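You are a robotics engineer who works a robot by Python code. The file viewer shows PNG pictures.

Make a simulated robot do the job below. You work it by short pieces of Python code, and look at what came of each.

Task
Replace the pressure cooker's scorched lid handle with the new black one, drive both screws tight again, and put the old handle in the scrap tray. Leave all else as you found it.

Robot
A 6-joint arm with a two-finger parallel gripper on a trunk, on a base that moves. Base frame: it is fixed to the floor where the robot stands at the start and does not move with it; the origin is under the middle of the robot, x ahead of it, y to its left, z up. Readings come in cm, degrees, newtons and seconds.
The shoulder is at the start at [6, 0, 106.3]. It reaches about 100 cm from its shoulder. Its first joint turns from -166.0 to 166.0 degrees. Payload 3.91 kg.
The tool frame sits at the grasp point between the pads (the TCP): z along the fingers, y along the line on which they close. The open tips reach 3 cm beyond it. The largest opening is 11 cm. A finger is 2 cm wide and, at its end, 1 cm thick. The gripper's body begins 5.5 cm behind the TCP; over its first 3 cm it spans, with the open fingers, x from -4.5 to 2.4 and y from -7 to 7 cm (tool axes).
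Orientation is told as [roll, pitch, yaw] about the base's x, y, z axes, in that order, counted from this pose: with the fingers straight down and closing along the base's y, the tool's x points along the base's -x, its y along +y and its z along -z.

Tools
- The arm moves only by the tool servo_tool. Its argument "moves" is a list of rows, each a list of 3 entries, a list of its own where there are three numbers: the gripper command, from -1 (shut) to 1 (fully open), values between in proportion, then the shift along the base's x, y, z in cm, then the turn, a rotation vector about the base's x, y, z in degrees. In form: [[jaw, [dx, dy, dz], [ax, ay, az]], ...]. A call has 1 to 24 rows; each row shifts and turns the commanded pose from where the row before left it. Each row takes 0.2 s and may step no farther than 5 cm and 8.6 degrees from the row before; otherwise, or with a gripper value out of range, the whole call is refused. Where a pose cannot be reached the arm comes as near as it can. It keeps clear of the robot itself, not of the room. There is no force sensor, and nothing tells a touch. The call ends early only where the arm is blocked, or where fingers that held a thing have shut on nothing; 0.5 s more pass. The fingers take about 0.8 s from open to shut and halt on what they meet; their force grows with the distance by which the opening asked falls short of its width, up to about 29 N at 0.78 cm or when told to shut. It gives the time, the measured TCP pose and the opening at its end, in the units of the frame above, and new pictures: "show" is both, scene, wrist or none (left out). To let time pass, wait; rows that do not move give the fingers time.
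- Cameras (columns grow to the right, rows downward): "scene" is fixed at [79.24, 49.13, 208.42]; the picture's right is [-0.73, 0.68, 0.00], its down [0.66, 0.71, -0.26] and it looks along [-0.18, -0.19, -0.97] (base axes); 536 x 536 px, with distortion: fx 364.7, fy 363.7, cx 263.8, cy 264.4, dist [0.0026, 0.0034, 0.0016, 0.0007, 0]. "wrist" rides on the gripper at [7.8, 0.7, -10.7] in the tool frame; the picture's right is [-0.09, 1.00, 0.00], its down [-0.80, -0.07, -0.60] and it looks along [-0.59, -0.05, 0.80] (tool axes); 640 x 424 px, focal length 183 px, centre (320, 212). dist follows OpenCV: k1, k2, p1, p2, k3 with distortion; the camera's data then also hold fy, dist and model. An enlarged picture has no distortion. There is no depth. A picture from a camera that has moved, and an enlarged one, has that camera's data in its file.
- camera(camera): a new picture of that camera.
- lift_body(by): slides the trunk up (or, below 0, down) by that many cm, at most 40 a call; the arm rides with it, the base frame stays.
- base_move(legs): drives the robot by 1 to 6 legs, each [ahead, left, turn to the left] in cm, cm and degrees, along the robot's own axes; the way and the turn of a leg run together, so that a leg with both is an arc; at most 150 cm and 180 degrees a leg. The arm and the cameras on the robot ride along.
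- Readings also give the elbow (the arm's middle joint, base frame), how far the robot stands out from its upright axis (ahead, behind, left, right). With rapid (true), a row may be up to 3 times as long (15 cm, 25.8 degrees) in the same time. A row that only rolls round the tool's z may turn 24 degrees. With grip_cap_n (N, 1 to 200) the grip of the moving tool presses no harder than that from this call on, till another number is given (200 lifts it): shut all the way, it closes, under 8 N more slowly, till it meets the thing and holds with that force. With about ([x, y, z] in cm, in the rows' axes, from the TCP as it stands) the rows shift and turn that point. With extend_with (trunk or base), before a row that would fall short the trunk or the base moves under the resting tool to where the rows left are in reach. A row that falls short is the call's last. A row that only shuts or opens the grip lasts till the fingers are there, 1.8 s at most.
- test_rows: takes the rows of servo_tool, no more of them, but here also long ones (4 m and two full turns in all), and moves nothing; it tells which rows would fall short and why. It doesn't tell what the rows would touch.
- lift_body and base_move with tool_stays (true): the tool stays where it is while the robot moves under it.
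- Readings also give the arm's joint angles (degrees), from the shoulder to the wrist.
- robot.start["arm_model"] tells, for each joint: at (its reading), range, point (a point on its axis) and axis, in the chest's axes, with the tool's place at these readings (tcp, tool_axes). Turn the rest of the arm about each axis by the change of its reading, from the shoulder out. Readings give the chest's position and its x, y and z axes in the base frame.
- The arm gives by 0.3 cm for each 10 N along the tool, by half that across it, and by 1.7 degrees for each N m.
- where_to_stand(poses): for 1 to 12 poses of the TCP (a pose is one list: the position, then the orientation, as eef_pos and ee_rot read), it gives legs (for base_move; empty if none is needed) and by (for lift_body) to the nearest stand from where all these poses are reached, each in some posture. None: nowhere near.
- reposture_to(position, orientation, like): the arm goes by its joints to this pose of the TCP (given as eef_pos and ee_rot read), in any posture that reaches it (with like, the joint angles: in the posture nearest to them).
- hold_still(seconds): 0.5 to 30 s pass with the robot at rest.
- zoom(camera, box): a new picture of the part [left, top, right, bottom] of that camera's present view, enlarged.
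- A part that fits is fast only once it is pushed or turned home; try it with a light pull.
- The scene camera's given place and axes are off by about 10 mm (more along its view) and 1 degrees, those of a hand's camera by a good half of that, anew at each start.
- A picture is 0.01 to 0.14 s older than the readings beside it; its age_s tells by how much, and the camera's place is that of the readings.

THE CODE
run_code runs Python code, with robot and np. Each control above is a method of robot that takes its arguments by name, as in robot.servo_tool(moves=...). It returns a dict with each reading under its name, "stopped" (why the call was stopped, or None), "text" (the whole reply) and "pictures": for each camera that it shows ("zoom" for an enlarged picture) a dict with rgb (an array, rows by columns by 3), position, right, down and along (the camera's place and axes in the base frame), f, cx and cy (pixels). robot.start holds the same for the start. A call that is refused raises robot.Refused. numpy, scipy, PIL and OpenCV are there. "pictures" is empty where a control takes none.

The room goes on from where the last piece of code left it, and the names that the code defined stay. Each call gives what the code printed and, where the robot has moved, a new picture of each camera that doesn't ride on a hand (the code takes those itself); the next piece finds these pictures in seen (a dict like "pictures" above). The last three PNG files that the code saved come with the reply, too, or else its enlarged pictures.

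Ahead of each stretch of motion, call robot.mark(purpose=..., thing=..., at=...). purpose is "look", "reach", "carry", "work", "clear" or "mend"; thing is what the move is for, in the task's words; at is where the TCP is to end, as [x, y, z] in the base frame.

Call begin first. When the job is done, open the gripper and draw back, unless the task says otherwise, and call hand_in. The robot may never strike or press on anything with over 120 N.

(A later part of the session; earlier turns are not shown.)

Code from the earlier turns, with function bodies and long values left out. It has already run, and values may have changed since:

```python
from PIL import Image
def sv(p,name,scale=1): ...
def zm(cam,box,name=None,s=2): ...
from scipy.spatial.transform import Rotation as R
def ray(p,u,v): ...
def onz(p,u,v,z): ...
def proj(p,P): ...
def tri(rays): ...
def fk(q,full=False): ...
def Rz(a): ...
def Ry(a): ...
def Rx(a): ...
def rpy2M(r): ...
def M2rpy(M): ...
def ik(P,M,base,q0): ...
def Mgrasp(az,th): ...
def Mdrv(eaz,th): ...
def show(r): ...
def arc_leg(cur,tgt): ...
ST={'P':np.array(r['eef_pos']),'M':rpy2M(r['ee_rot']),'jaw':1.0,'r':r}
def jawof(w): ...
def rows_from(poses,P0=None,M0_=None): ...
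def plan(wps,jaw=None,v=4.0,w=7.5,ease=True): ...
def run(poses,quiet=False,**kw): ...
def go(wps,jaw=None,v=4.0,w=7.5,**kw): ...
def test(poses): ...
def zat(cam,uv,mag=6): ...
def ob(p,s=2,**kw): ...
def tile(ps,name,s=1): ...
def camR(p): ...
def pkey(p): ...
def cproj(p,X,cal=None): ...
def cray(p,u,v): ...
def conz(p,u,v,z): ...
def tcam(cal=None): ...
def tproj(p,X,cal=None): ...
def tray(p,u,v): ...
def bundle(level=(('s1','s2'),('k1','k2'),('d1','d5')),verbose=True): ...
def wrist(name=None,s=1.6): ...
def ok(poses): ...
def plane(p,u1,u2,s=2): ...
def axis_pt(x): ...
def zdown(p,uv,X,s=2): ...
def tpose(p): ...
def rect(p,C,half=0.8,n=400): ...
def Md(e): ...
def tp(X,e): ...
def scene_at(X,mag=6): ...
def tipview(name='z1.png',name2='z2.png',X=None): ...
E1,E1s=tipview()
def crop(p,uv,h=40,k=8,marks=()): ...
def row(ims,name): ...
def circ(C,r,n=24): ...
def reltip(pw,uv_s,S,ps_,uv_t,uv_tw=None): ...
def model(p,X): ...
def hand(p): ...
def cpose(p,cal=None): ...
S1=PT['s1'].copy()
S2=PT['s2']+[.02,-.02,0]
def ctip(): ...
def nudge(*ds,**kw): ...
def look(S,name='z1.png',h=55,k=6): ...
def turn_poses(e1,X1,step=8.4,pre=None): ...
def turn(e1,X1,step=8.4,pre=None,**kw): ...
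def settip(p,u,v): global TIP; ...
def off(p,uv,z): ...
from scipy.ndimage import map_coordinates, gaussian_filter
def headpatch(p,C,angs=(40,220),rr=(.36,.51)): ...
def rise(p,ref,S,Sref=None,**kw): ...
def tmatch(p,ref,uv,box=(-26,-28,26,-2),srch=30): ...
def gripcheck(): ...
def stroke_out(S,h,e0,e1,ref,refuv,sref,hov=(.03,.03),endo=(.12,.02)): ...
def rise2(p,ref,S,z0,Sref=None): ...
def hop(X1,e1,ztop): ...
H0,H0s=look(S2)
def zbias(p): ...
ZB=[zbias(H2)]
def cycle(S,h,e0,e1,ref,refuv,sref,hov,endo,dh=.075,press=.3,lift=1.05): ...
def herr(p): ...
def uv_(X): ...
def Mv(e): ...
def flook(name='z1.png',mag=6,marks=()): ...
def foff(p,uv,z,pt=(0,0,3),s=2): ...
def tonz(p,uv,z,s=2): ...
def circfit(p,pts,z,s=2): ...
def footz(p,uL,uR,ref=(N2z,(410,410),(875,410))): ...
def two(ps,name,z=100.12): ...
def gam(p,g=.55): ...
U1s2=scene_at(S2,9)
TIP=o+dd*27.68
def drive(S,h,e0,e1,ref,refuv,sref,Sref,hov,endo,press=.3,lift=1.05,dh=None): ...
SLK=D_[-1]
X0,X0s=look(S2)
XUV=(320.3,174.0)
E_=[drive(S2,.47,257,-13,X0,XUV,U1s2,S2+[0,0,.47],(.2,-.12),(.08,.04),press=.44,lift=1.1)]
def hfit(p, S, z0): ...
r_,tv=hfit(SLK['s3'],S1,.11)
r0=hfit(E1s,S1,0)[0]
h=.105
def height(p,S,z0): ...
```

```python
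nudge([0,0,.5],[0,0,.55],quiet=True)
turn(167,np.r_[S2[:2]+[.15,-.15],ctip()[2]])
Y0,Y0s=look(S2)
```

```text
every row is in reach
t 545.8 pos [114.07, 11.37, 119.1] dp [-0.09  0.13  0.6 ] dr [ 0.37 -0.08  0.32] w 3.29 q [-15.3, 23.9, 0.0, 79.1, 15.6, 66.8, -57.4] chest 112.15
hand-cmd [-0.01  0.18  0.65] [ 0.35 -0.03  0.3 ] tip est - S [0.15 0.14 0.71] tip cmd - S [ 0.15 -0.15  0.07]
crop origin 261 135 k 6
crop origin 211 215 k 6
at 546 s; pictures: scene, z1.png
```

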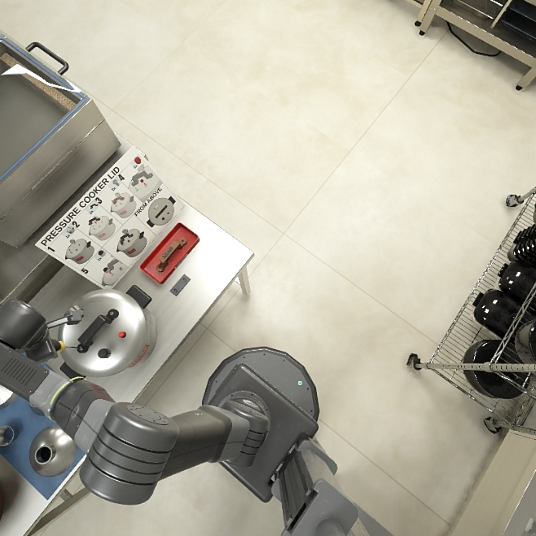

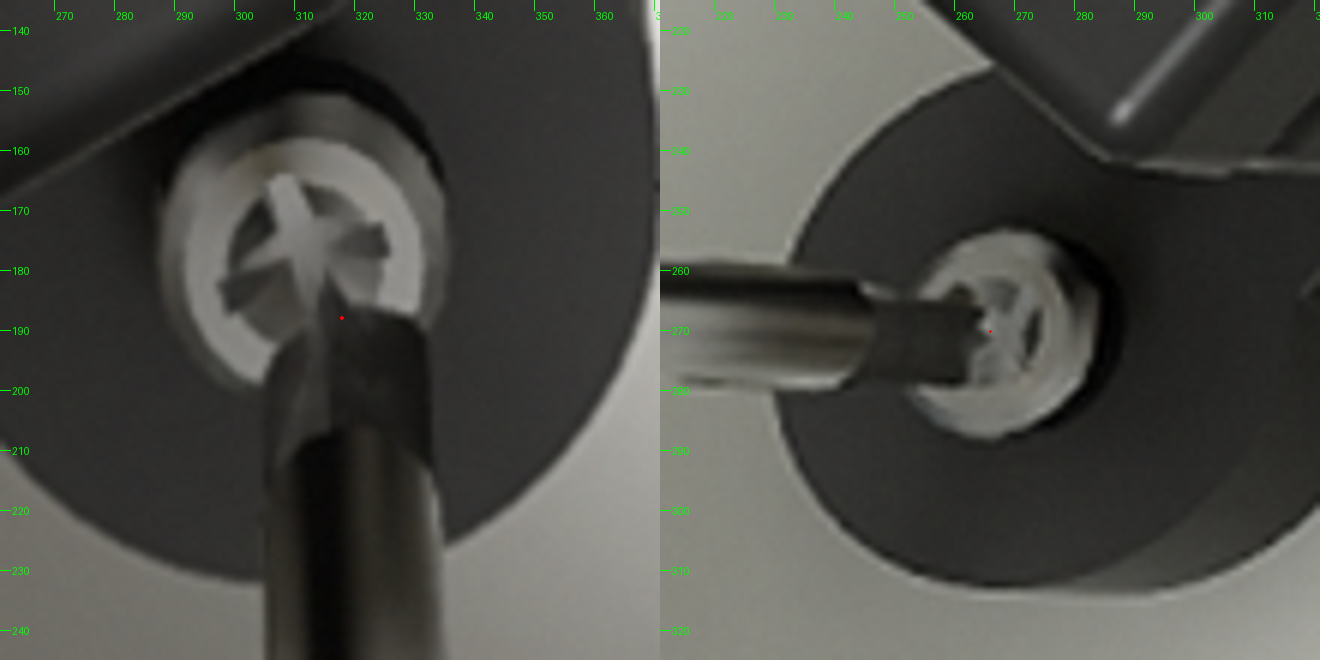

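```python
settip(Y0,318.2,186.5)
def hangview(): return zat('wrist',(322,218))
HV0=hangview()
def status(S,name='z1.png',ref=None):
    p=zat('wrist',(319,108));s=scene_at(S,9);hv=hangview();P,M=hand(p)
    print('e',ST['e'],'hand-cmd',P-ST['P'],R.from_matrix(M@ST['M'].T).as_rotvec(degrees=True),'tip est - S',P+M@TIP-S,'height',height(s,S,0),'w',ST['r']['gripper_width'])
    row([crop(gam(p,.7),(317,190),40,6),crop(gam(s,.7),cproj(s,S),40,6),Image.fromarray(np.vstack([(ref or HV0)['rgb'][90:330,160:480],hv['rgb'][90:330,160:480]]))],name)
    return p,s,hv
robot.mark(purpose='work',thing='second screw: tighten',at=[float(x) for x in tp(S2,20)[0]])
d=off(Y0,(311.5,179),S2[2]+.035);dz=-d[2]-.13-.55;z0=ctip()[2]+dz
turn(72,np.r_[S2[:2]+[.1,-.05],z0-.03],pre=[[-d[0]*.9,-d[1]*.9,dz*.25],[0,0,dz*.3],[0,0,dz*.25],[0,0,dz*.2]])
Y1=status(S2)
```

```text
TIP [ 5.15 -0.03 17.16]
tip - target [-0.09  0.17  0.67] target [114.61  11.25 100.57]
every row is in reach
t 549.7 pos [114.6, 11.91, 118.31] dp [-0.03  0.35  1.19] dr [-0.75 -0.05 -0.01] w 3.29 q [-27.8, 23.3, 0.0, 87.8, -17.6, 59.0, 63.1] chest 112.12
e 72 hand-cmd [-0.08  0.29  1.19] [-0.77 -0.1   0.13] tip est - S [ 0.06  0.   -0.12] height 0.005 w 3.29
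crop origin 277 150 k 6
crop origin 226 230 k 6
at 550 s; pictures: scene, z1.png
```

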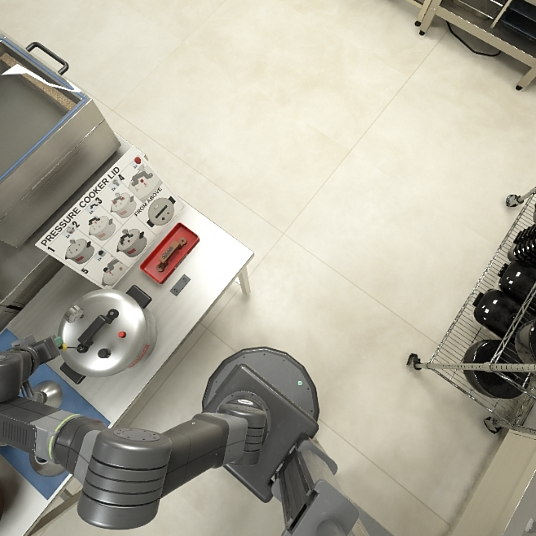

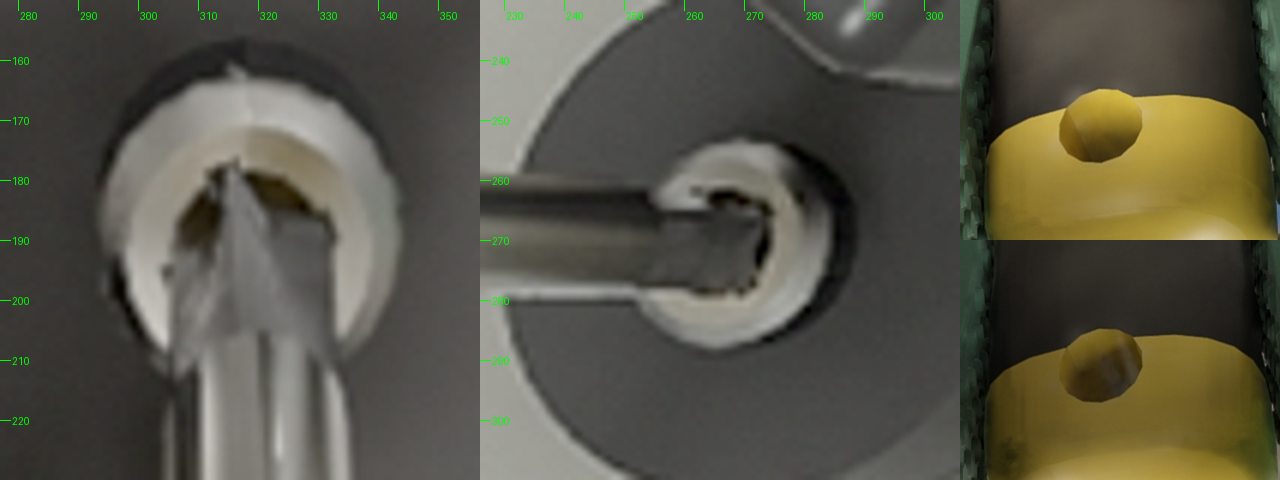

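```python
import inspect
robot.mark(purpose='work',thing='second screw: tighten',at=[float(x) for x in tp(ctip(),42)[0]])
turn(42,ctip())
T2a=status(S2)
```

```text
every row is in reach
t 551.1 pos [114.64, 11.65, 118.21] dp [-0.14  0.21  1.09] dr [-1.03  0.01  0.25] w 3.29 q [-29.3, 27.0, 0.0, 83.0, -19.9, 69.3, 93.6] chest 112.12
e 42 hand-cmd [-0.09  0.28  1.11] [-1.02  0.02  0.3 ] tip est - S [ 0.   -0.09 -0.2 ] height -0.003 w 3.29
crop origin 277 150 k 6
crop origin 226 230 k 6
at 551 s; pictures: scene, z1.png
```

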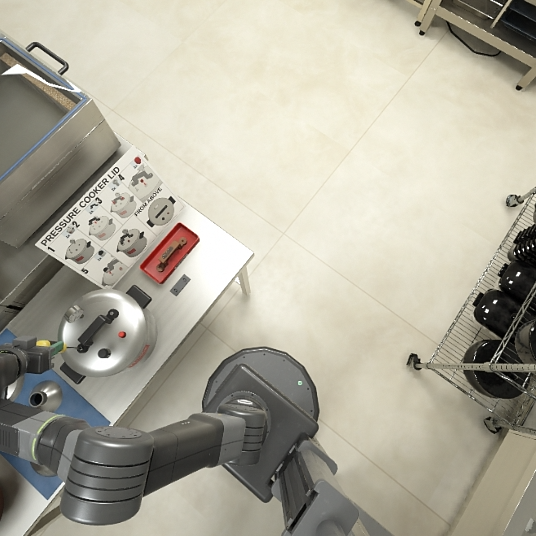

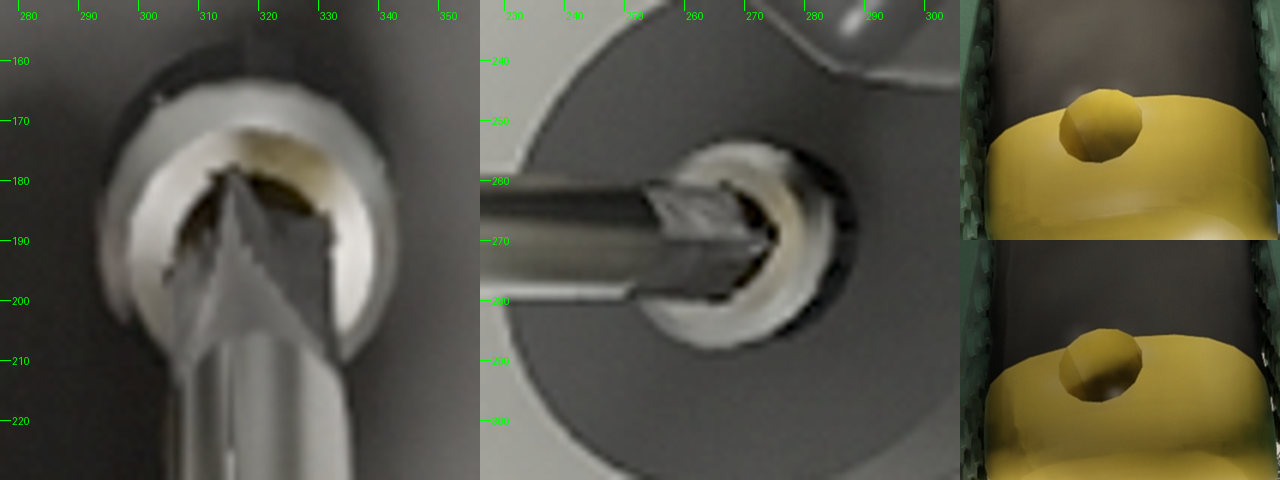

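```python
turn(17,ctip())
T2b=status(S2)
```

```text
every row is in reach
t 552.3 pos [114.79, 11.56, 118.3] dp [-0.06  0.26  1.18] dr [-0.6   0.02  0.39] w 3.29 q [-28.6, 30.7, 0.0, 76.9, -17.3, 79.1, 115.1] chest 112.12
e 17 hand-cmd [-0.11  0.22  1.21] [-0.52  0.01  0.4 ] tip est - S [-0.01  0.   -0.11] height -0.007 w 3.29
crop origin 277 150 k 6
crop origin 226 230 k 6
at 552 s; pictures: scene, z1.png
```

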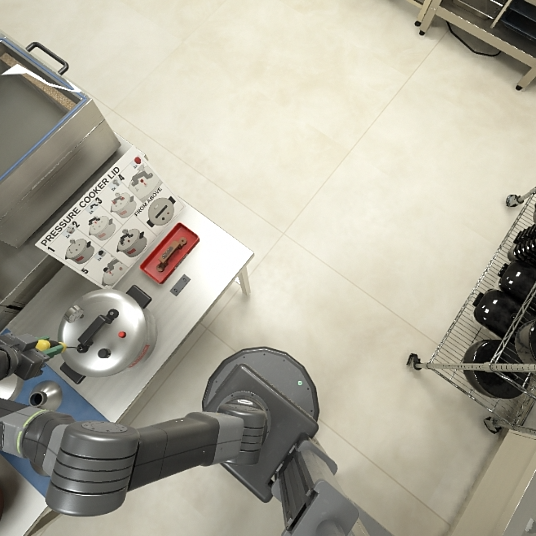

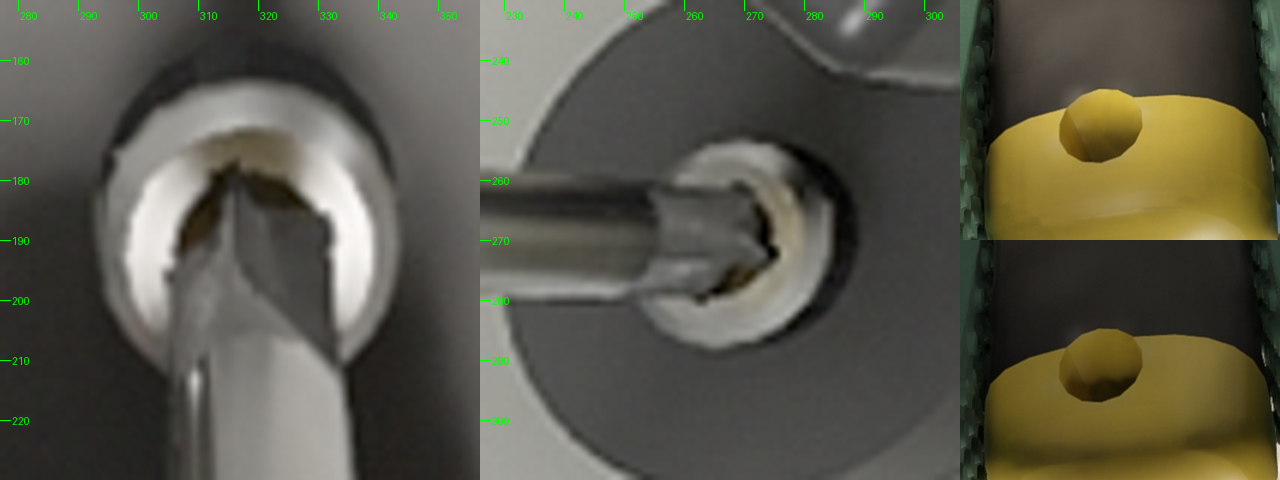

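```python
turn(-4,ctip())
T2c=status(S2)
```

```text
every row is in reach
t 553.4 pos [114.81, 11.33, 118.31] dp [-0.04  0.17  1.19] dr [-0.46  0.23  0.45] w 3.29 q [-27.5, 33.4, 0.0, 72.1, -14.0, 86.3, 133.0] chest 112.12
e -4 hand-cmd [-0.08  0.2   1.16] [-0.49  0.22  0.47] tip est - S [-0.05 -0.   -0.15] height -0.007 w 3.29
crop origin 277 150 k 6
crop origin 226 230 k 6
at 553 s; pictures: scene, z1.png
```

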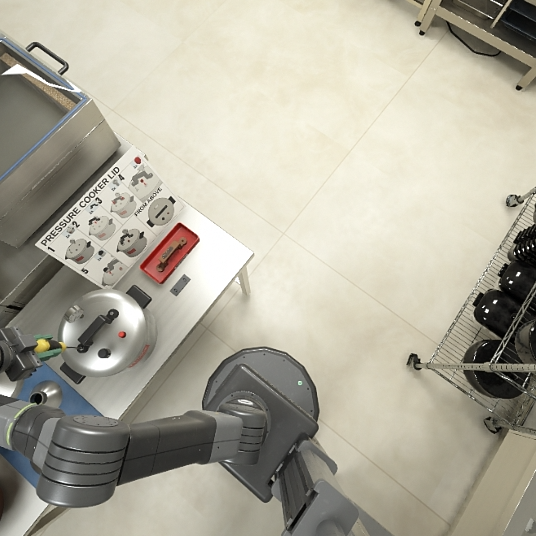

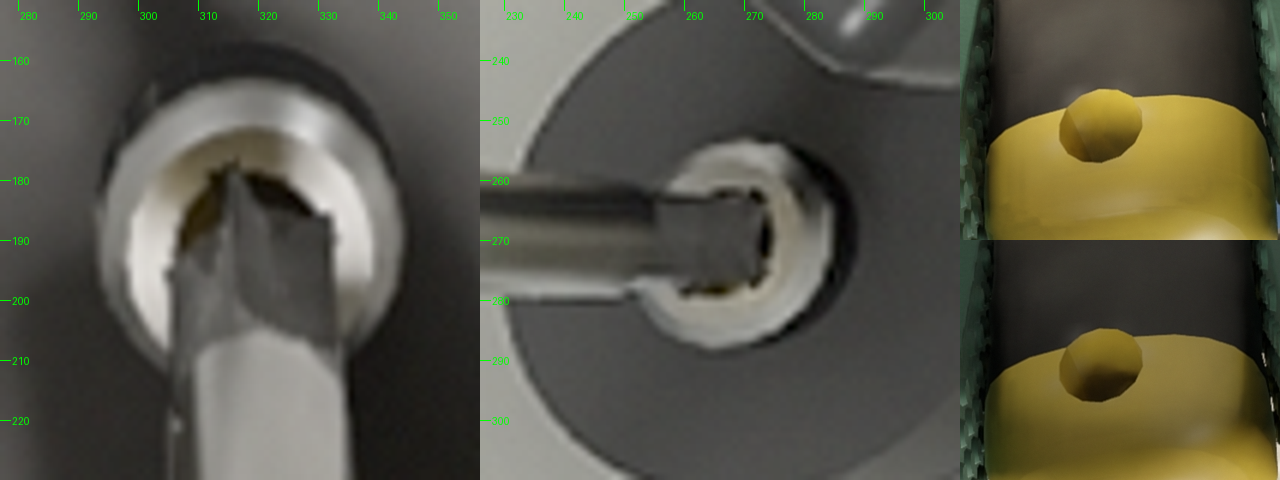

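```python
row([crop(gam(t[0],.55),(318,187),30,8) for t in (T2a,T2b,T2c)],'z1.png')
```

```text
crop origin 288 157 k 8
crop origin 288 157 k 8
crop origin 288 157 k 8
at 553 s; pictures: z1.png
```

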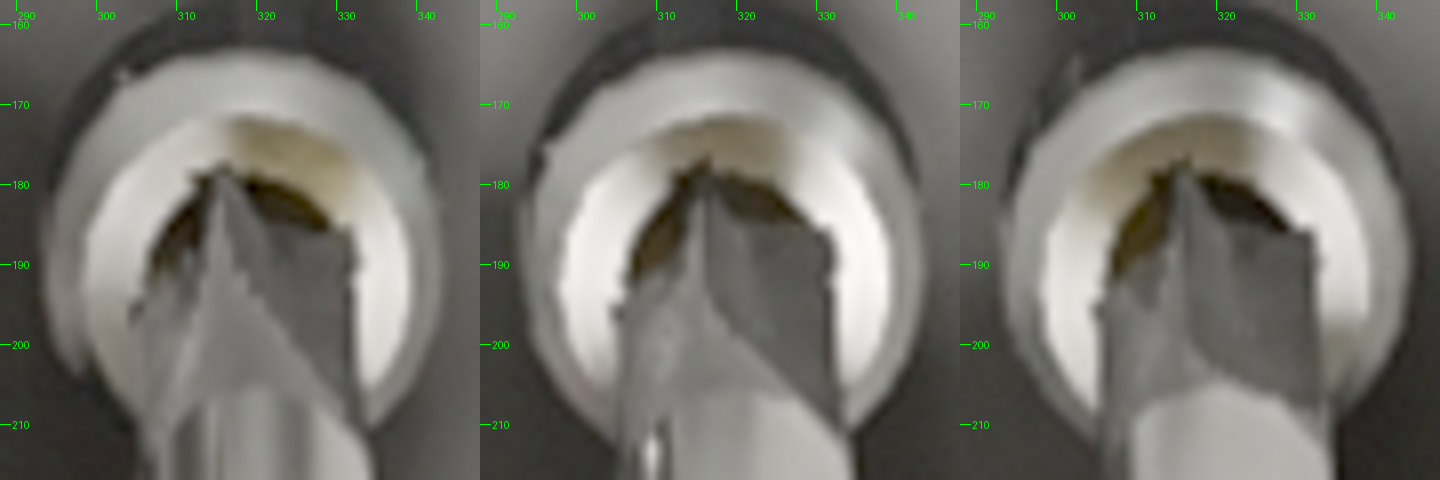

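```python
turn(-25,ctip())
T2d=status(S2)
row([crop(gam(t[0],.55),(318,187),30,8) for t in (T2b,T2c,T2d)],'z2.png')
```

```text
every row is in reach
t 554.5 pos [114.68, 11.3, 118.26] dp [-0.13  0.26  1.14] dr [-0.43 -0.02  0.22] w 3.29 q [-25.5, 35.5, 0.0, 67.8, -9.2, 92.0, 150.7] chest 112.12
e -25 hand-cmd [-0.11  0.23  1.23] [-0.44  0.01  0.37] tip est - S [-0.01  0.04 -0.09] height -0.009 w 3.29
crop origin 277 150 k 6
crop origin 226 230 k 6
crop origin 288 157 k 8
crop origin 288 157 k 8
crop origin 288 157 k 8
at 555 s; pictures: scene, z1.png, z2.png
```

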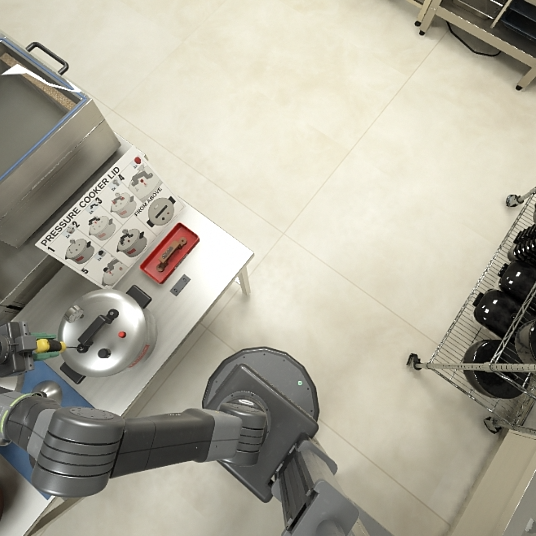

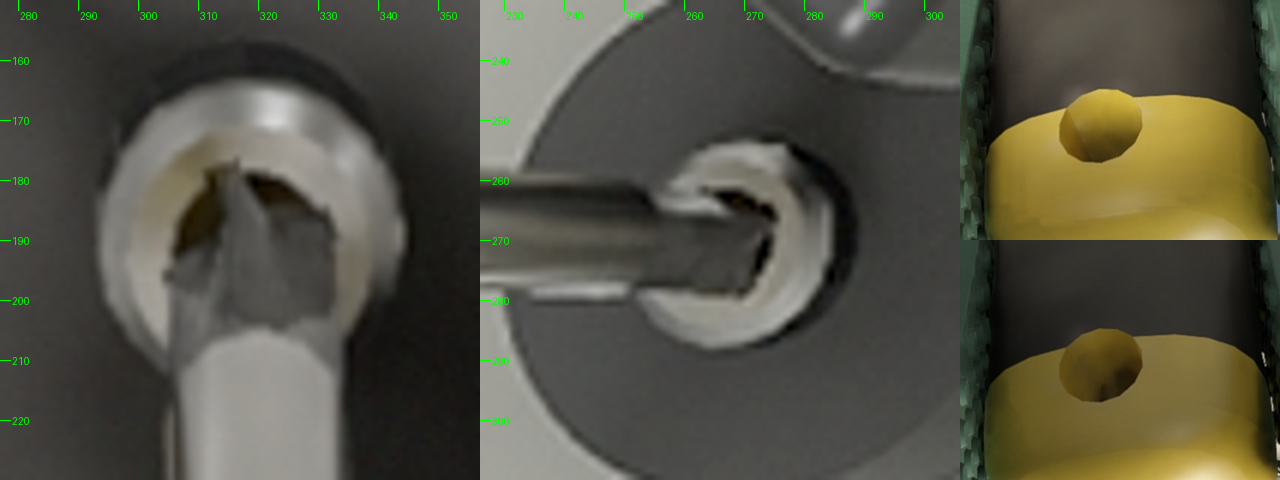

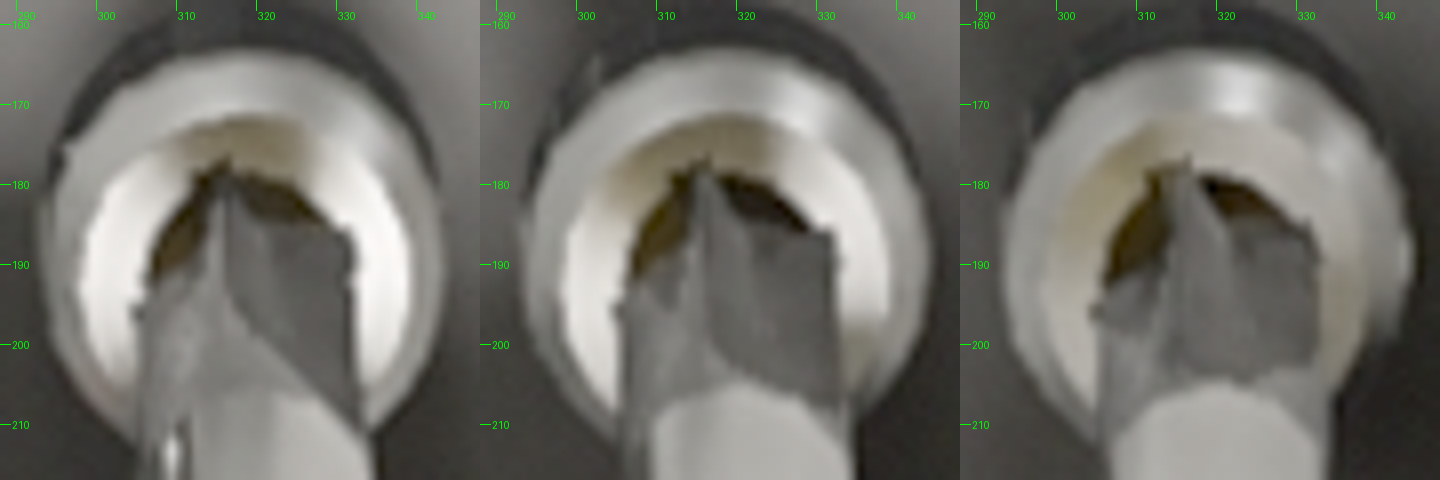

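```python
turn(-45,ctip())
T2e=status(S2)
row([crop(gam(t[0],.55),(318,187),30,8) for t in (T2c,T2d,T2e)],'z2.png')
```

```text
every row is in reach
t 555.7 pos [114.67, 11.21, 118.23] dp [-0.06  0.27  1.11] dr [-0.41 -0.01  0.79] w 3.29 q [-23.3, 36.8, 0.0, 64.8, -4.1, 95.5, 167.3] chest 112.11
e -45 hand-cmd [-0.15  0.27  1.19] [-0.4   0.03  0.77] tip est - S [-0.07  0.09 -0.13] height -0.008 w 3.29
crop origin 277 150 k 6
crop origin 226 230 k 6
crop origin 288 157 k 8
crop origin 288 157 k 8
crop origin 288 157 k 8
at 556 s; pictures: scene, z1.png, z2.png
```

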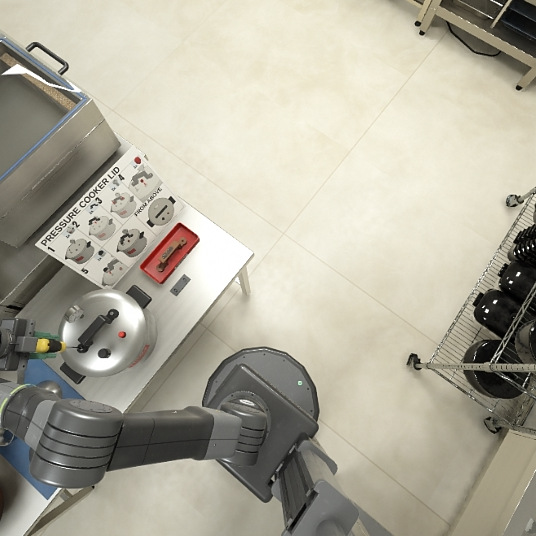

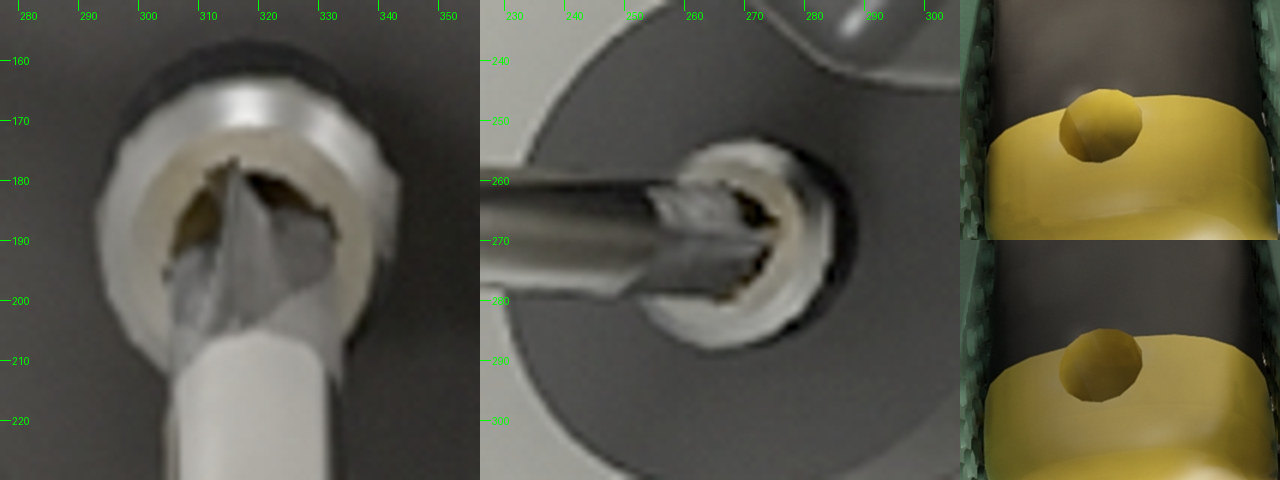

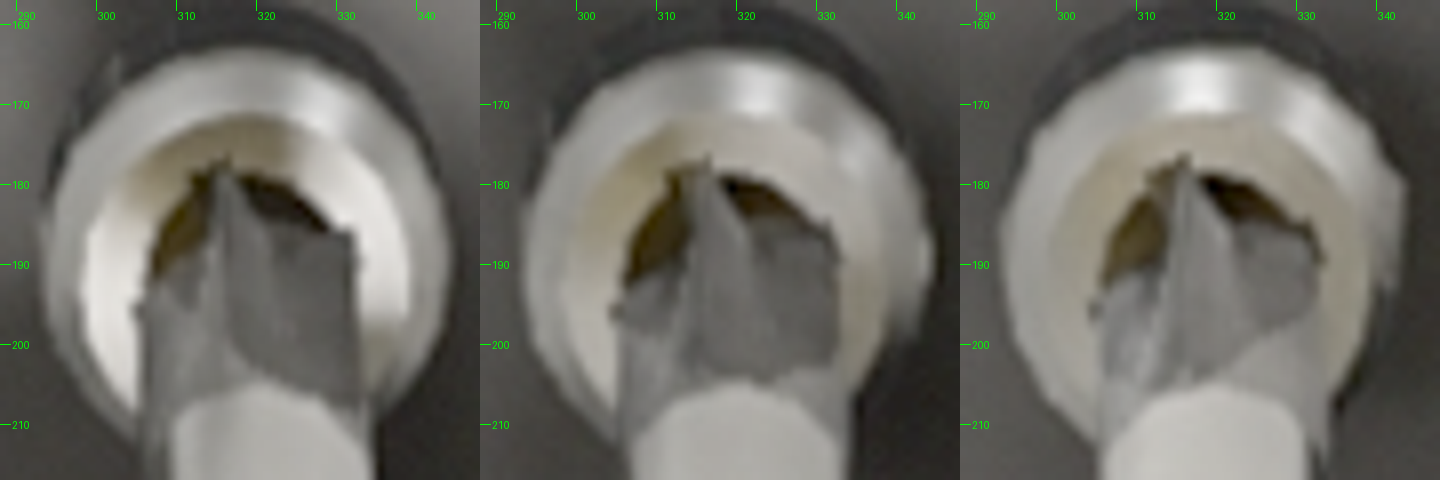

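```python
print(ST['r']['text'])
turn(-49,ctip())
T2f=status(S2)
row([crop(gam(t[0],.55),(318,187),30,8) for t in (T2d,T2e,T2f)],'z2.png')
```

```text
time_s: 555.7
eef_pos: [114.67, 11.21, 118.23]
ee_rot: [0.3, -17.6, 135.7]
gripper_width: 3.29
joint angles: [-23.3, 36.8, 0.0, 64.8, -4.1, 95.5, 167.3]
elbow: [106.0, 39.31, 149.34]
joints allow a turn about the tool's z of: [0.0, -340.0]
trunk travel left (down, up): [-53.6, 0.4]
robot x, y, heading: [93.16, 63.23, -80.4]
stands out: [67.2, 28.0, 28.0, 28.0]
chest position: [93.14, 63.36, 112.11]
chest axes: [[0.1655, -0.9862, -0.0003], [0.9862, 0.1655, -0.0005], [0.0005, -0.0002, 1.0]]
every row is in reach
t 556.4 pos [114.72, 11.17, 118.22] dp [0.01 0.25 1.1 ] dr [-0.26  0.15  1.19] w 3.29 q [-23.0, 37.0, 0.0, 64.3, -3.2, 96.2, 170.6] chest 112.11
e -49 hand-cmd [-0.04  0.21  1.09] [-0.31  0.11  1.14] tip est - S [ 0.02  0.05 -0.23] height -0.007 w 3.29
crop origin 277 150 k 6
crop origin 226 230 k 6
crop origin 288 157 k 8
crop origin 288 157 k 8
crop origin 288 157 k 8
at 556 s; pictures: scene, z1.png, z2.png
```

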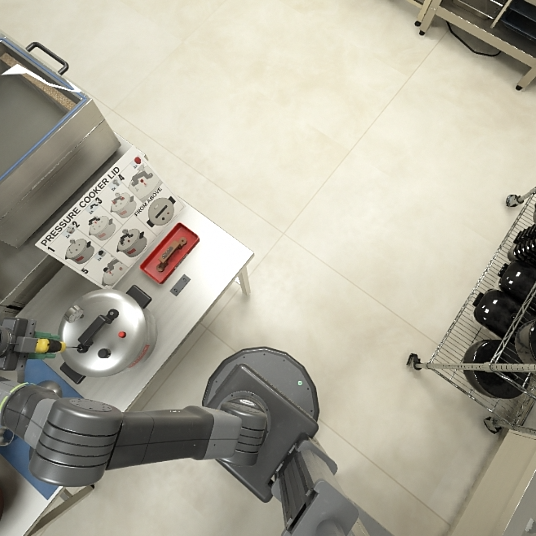

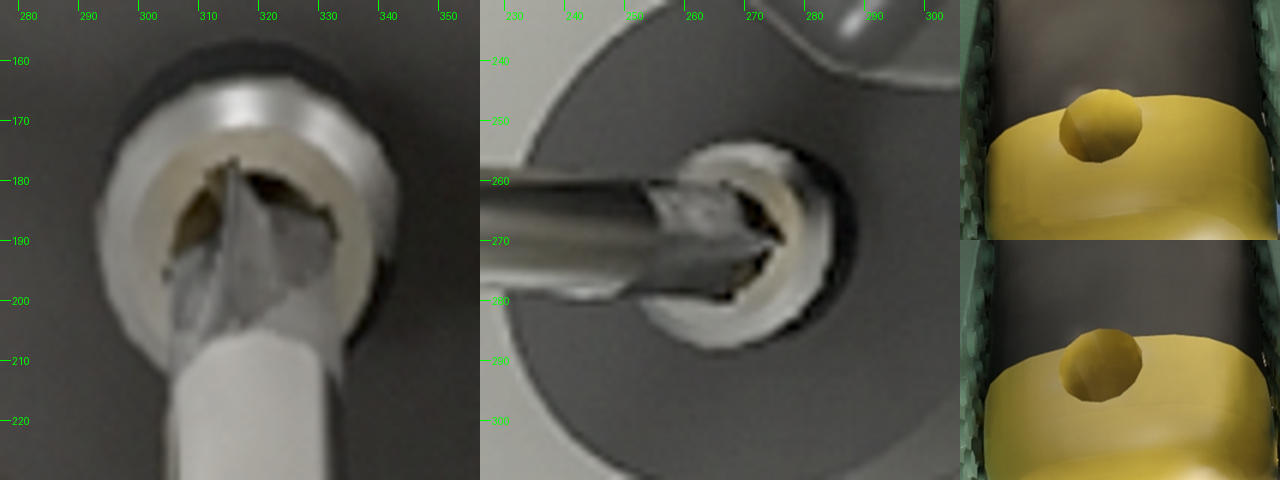

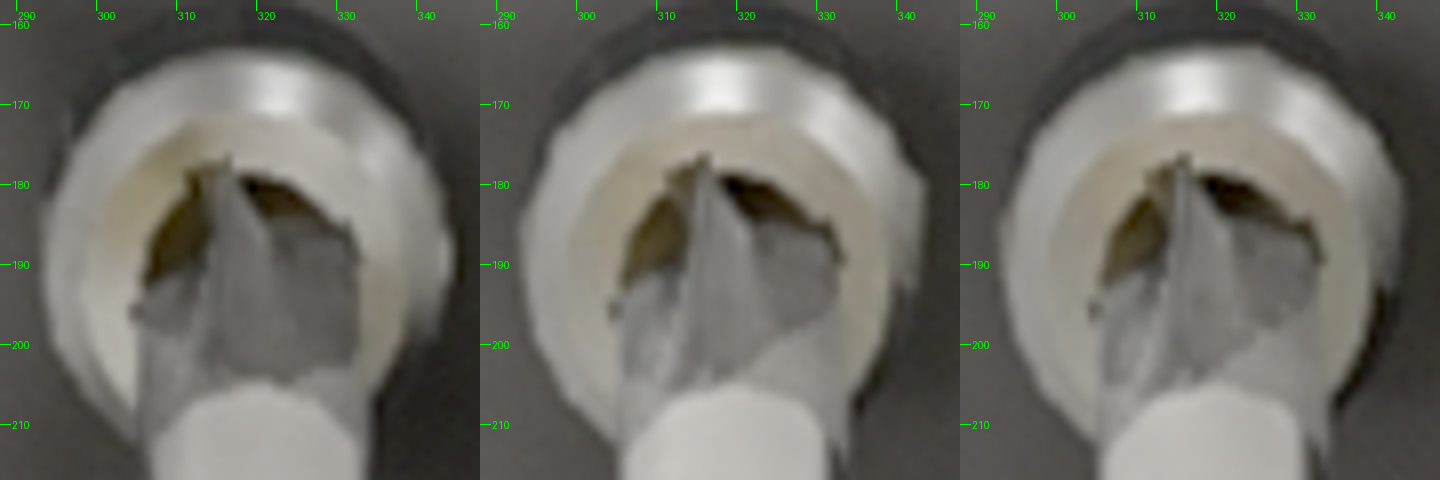

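```python
def yerr(p):
    P,M=hand(p)
    Mc=p.get('Mc')
    # e from the tool matrix
    ez=R.from_matrix(M@Md(0).T).as_rotvec(degrees=True)
    return np.round(ez,2),(None if Mc is None else np.round(R.from_matrix(M@Mc.T).as_rotvec(degrees=True),2)),np.round(P+M@TIP,2)
for k,v in list(globals().items()):
    if isinstance(v,dict) and 'p2' in v:
        print(k,[ (n,yerr(v[n])) for n in ('p2','p3') if n in v],v.get('h'))
print(T2f[0].keys())
for t in (T2a,T2b,T2c,T2d,T2e,T2f): print(yerr(t[0]),yerr(t[2]))
```

```text
SLK [('p2', (array([  0.1,   0.4, -48.4]), array([0.25, 0.32, 0.6 ]), array([101.89,   9.21, 100.47]))), ('p3', (array([ -0.03,   0.39, -48.55]), array([0.13, 0.36, 0.45]), array([102.  ,   9.12, 101.13])))] 0.11
dict_keys(['position', 'right', 'down', 'along', 'f', 'cx', 'cy', 'age_s', 'rgb', 'cam', 'P', 'M', 'Pc', 'Mc', 'hand'])
(array([-0.96,  0.4 , 42.3 ]), array([-1.02,  0.02,  0.3 ]), array([114.39,  11.17, 100.33])) (array([-0.96,  0.4 , 42.3 ]), array([-1.02,  0.02,  0.3 ]), array([114.39,  11.17, 100.33]))
(array([-0.51,  0.09, 17.4 ]), array([-0.52,  0.01,  0.4 ]), array([114.38,  11.27, 100.42])) (array([-0.51,  0.09, 17.4 ]), array([-0.52,  0.01,  0.4 ]), array([114.38,  11.27, 100.42]))
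(array([-0.49,  0.2 , -3.53]), array([-0.49,  0.22,  0.47]), array([114.34,  11.26, 100.38])) (array([-0.49,  0.2 , -3.53]), array([-0.49,  0.22,  0.47]), array([114.34,  11.26, 100.38]))
(array([ -0.44,  -0.09, -24.63]), array([-0.44,  0.01,  0.37]), array([114.38,  11.3 , 100.44])) (array([ -0.44,  -0.09, -24.63]), array([-0.44,  0.01,  0.37]), array([114.38,  11.3 , 100.44]))
(array([ -0.39,  -0.12, -44.23]), array([-0.4 ,  0.03,  0.77]), array([114.32,  11.36, 100.4 ])) (array([ -0.39,  -0.12, -44.23]), array([-0.4 ,  0.03,  0.77]), array([114.32,  11.36, 100.4 ]))
(array([ -0.33,  -0.03, -47.86]), array([-0.31,  0.11,  1.14]), array([114.41,  11.32, 100.3 ])) (array([ -0.33,  -0.03, -47.86]), array([-0.31,  0.11,  1.14]), array([114.41,  11.32, 100.3 ]))
at 556 s; pictures: none, as the robot has not moved
```

```python
robot.mark(purpose='work',thing='second screw: wind back a quarter turn to finish tightening',at=[float(x) for x in tp(ctip()+[0,0,1.2],41)[0]])
print('ctip-S2',ctip()-S2)
nudge([0,0,.5],[0,0,.7])
pf,sf=look(S2,'z2.png');ZB.append(zbias(pf));print(ZB[-4:])
Image.fromarray(rect(sf,S2)).save('z3.png')
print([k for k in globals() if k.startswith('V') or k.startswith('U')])
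```

```text
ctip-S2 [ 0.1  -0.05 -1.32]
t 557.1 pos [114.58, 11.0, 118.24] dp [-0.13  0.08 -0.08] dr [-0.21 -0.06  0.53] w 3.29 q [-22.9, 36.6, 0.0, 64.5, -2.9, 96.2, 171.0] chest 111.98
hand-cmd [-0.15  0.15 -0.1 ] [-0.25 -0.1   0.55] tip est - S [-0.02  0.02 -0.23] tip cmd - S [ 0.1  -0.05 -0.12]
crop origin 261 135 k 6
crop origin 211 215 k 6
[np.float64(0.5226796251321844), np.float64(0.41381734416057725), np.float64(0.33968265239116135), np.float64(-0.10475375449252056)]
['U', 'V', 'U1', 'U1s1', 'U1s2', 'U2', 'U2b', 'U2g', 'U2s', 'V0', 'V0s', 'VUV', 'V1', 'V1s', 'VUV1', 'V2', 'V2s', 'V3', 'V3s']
at 557 s; pictures: scene, z2.png, z3.png
```

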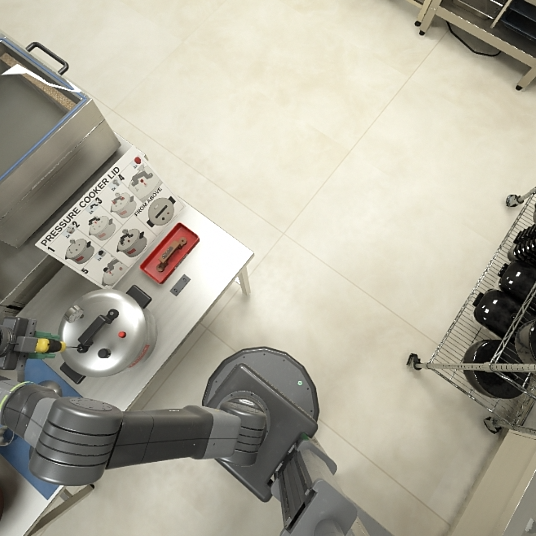

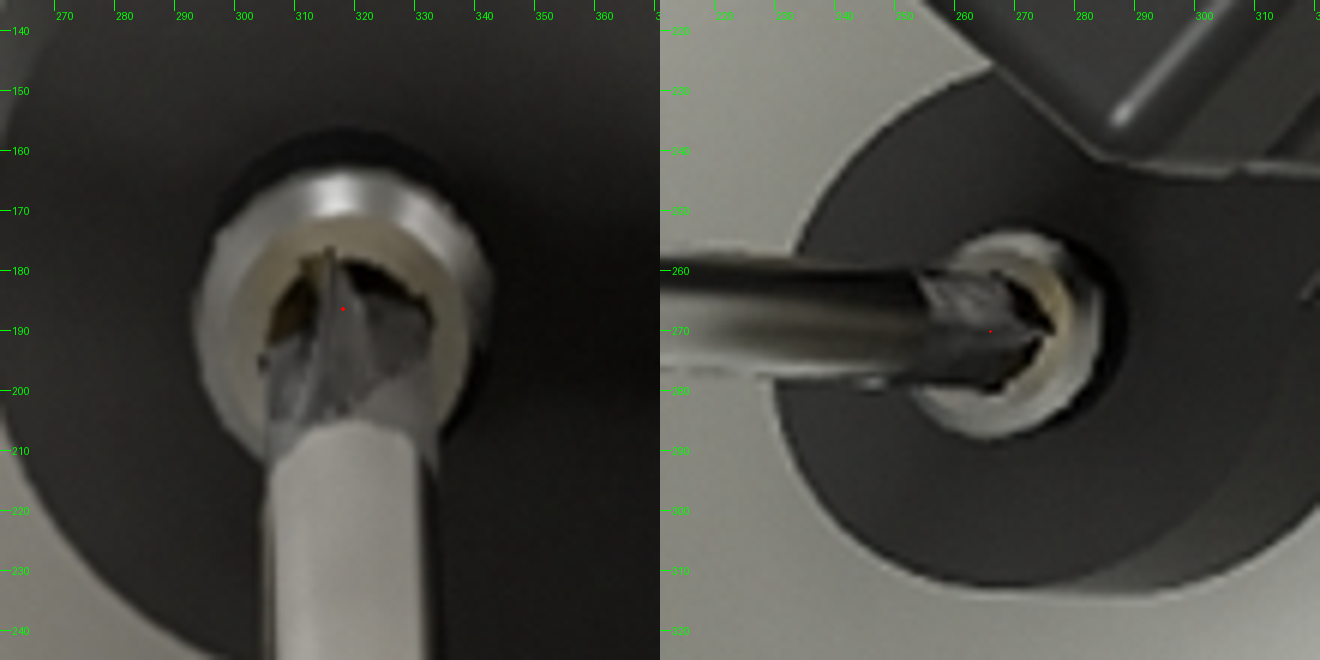

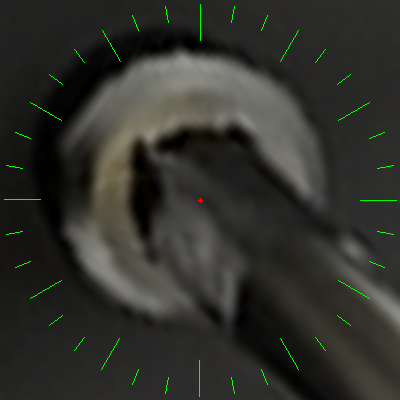

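```python
nudge([0,0,.4],[0,0,.4])
pf,sf=look(S2,'z2.png');ZB.append(zbias(pf));print(ZB[-4:])
P,M=hand(pf);clr=(P+M@TIP-S2)[2];print('clear',clr)
ims=[Image.fromarray(rect(sf,S2))]
if clr>.2:
    turn(42,ctip())
    pg,sg=look(S2,'z3.png');ZB.append(zbias(pg));ims.append(Image.fromarray(rect(sg,S2)))
row(ims,'z1.png')
```

```text
t 558.0 pos [114.68, 11.09, 119.79] dp [-0.03  0.17  0.67] dr [-0.25  0.29  0.02] w 3.29 q [-22.9, 36.3, 0.0, 62.9, -2.9, 98.4, 171.5] chest 112.1
hand-cmd [-0.1   0.25  0.66] [-0.24  0.17 -0.09] tip est - S [-0.06  0.12  1.34] tip cmd - S [ 0.1  -0.05  0.68]
crop origin 261 135 k 6
crop origin 211 215 k 6
[np.float64(0.41381734416057725), np.float64(0.33968265239116135), np.float64(-0.10475375449252056), np.float64(0.6573553832359806)]
clear 1.3359161773994543
every row is in reach
t 560.9 pos [114.76, 11.66, 119.73] dp [-0.02  0.22  0.61] dr [-0.  -0.  -0.2] w 3.29 q [-29.0, 26.5, 0.0, 80.9, -18.8, 72.3, 92.4] chest 112.09
hand-cmd [-0.06  0.25  0.63] [-0.01 -0.03 -0.15] tip est - S [0.04 0.2  1.31] tip cmd - S [ 0.1  -0.05  0.68]
crop origin 261 135 k 6
crop origin 211 215 k 6
at 561 s; pictures: scene, z2.png, z3.png, z1.png
```

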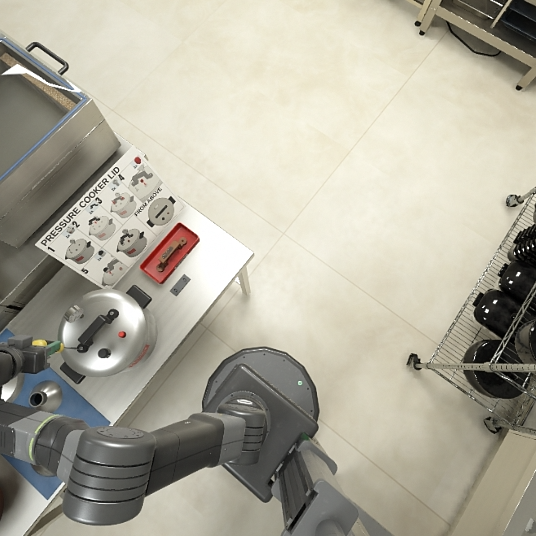

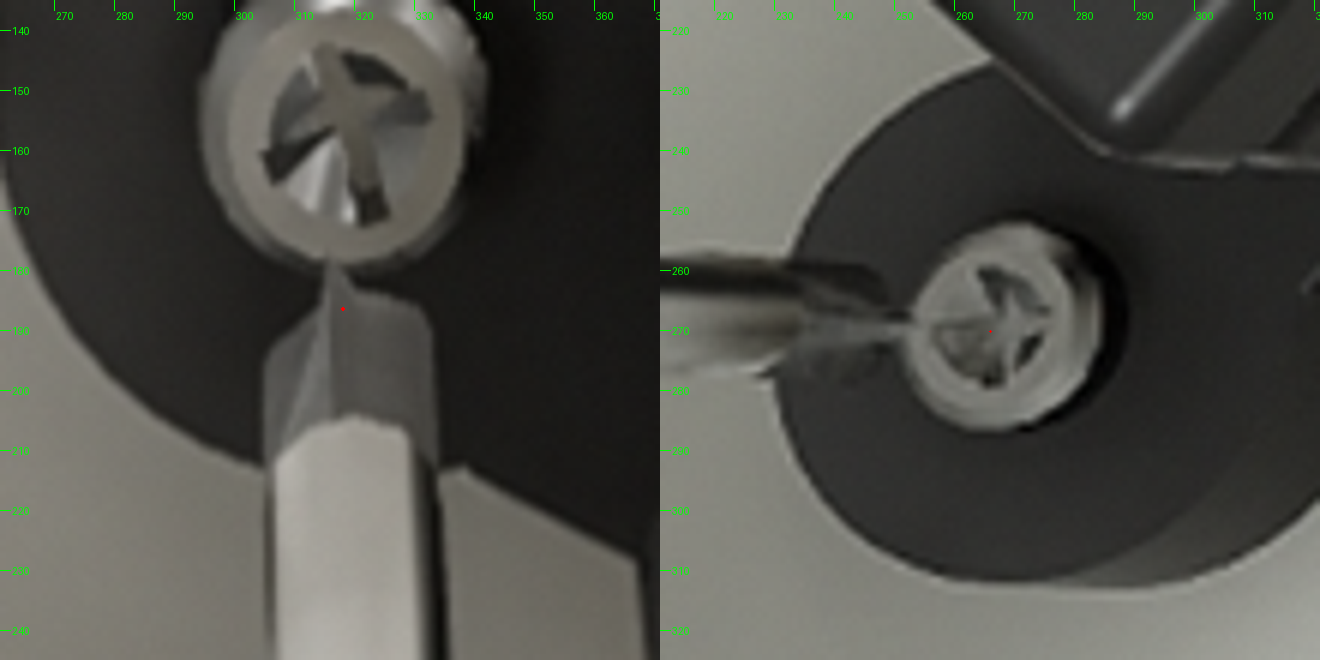

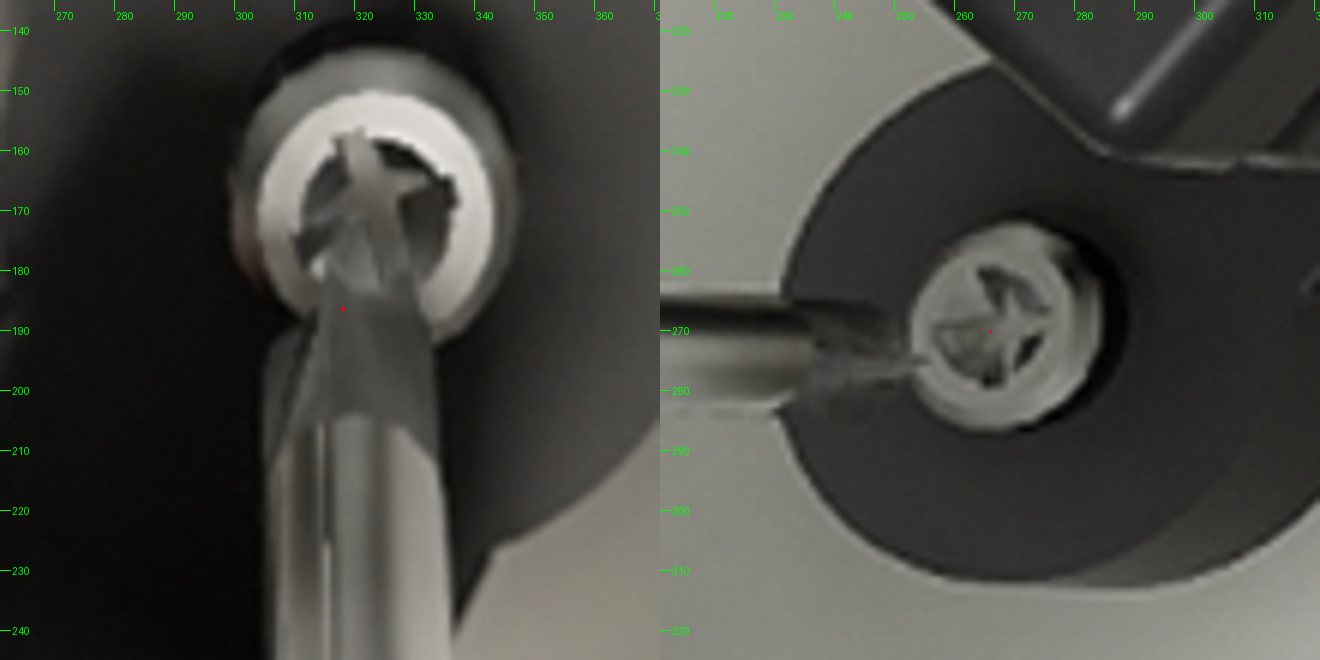

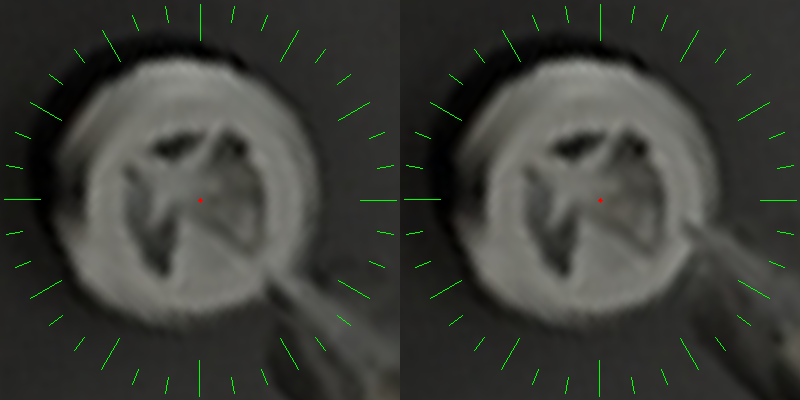

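```python
d=off(pg,(323,171),S2[2])
dz=-d[2]-.13-.6
X=ctip()+np.array([-d[0],-d[1],0])*.95
robot.mark(purpose='work',thing='second screw: last firm turn',at=[float(x) for x in tp(X+[0,0,dz],38)[0]])
ps=[(*tp(X+[0,0,dz*.3],44),-1),(*tp(X+[0,0,dz*.55],46),-1),(*tp(X+[0,0,dz*.8],46),-1),(*tp(X+[0,0,dz],46),-1),(*tp(X+[0,0,dz],42),-1),(*tp(X+[0,0,dz],38),-1)]
run(ok(ps));ST['e']=38
T2g=status(S2)
row([crop(gam(t[0],.55),(318,187),30,8) for t in (T2a,T2f,T2g)],'z2.png')
```

```text
tip - target [0.12 0.25 1.31] target [114.32  11.21 100.53]
every row is in reach
t 562.6 pos [114.8, 11.44, 118.16] dp [0.11 0.26 1.07] dr [-0.4   0.2   0.96] w 3.29 q [-29.0, 27.9, 0.0, 81.5, -19.4, 71.3, 95.9] chest 112.04
e 38 hand-cmd [0.05 0.27 1.12] [-0.41  0.2   0.99] tip est - S [-0.01 -0.15 -0.24] height -0.001 w 3.29
crop origin 277 150 k 6
crop origin 226 230 k 6
crop origin 288 157 k 8
crop origin 288 157 k 8
crop origin 288 157 k 8
at 563 s; pictures: scene, z1.png, z2.png
```

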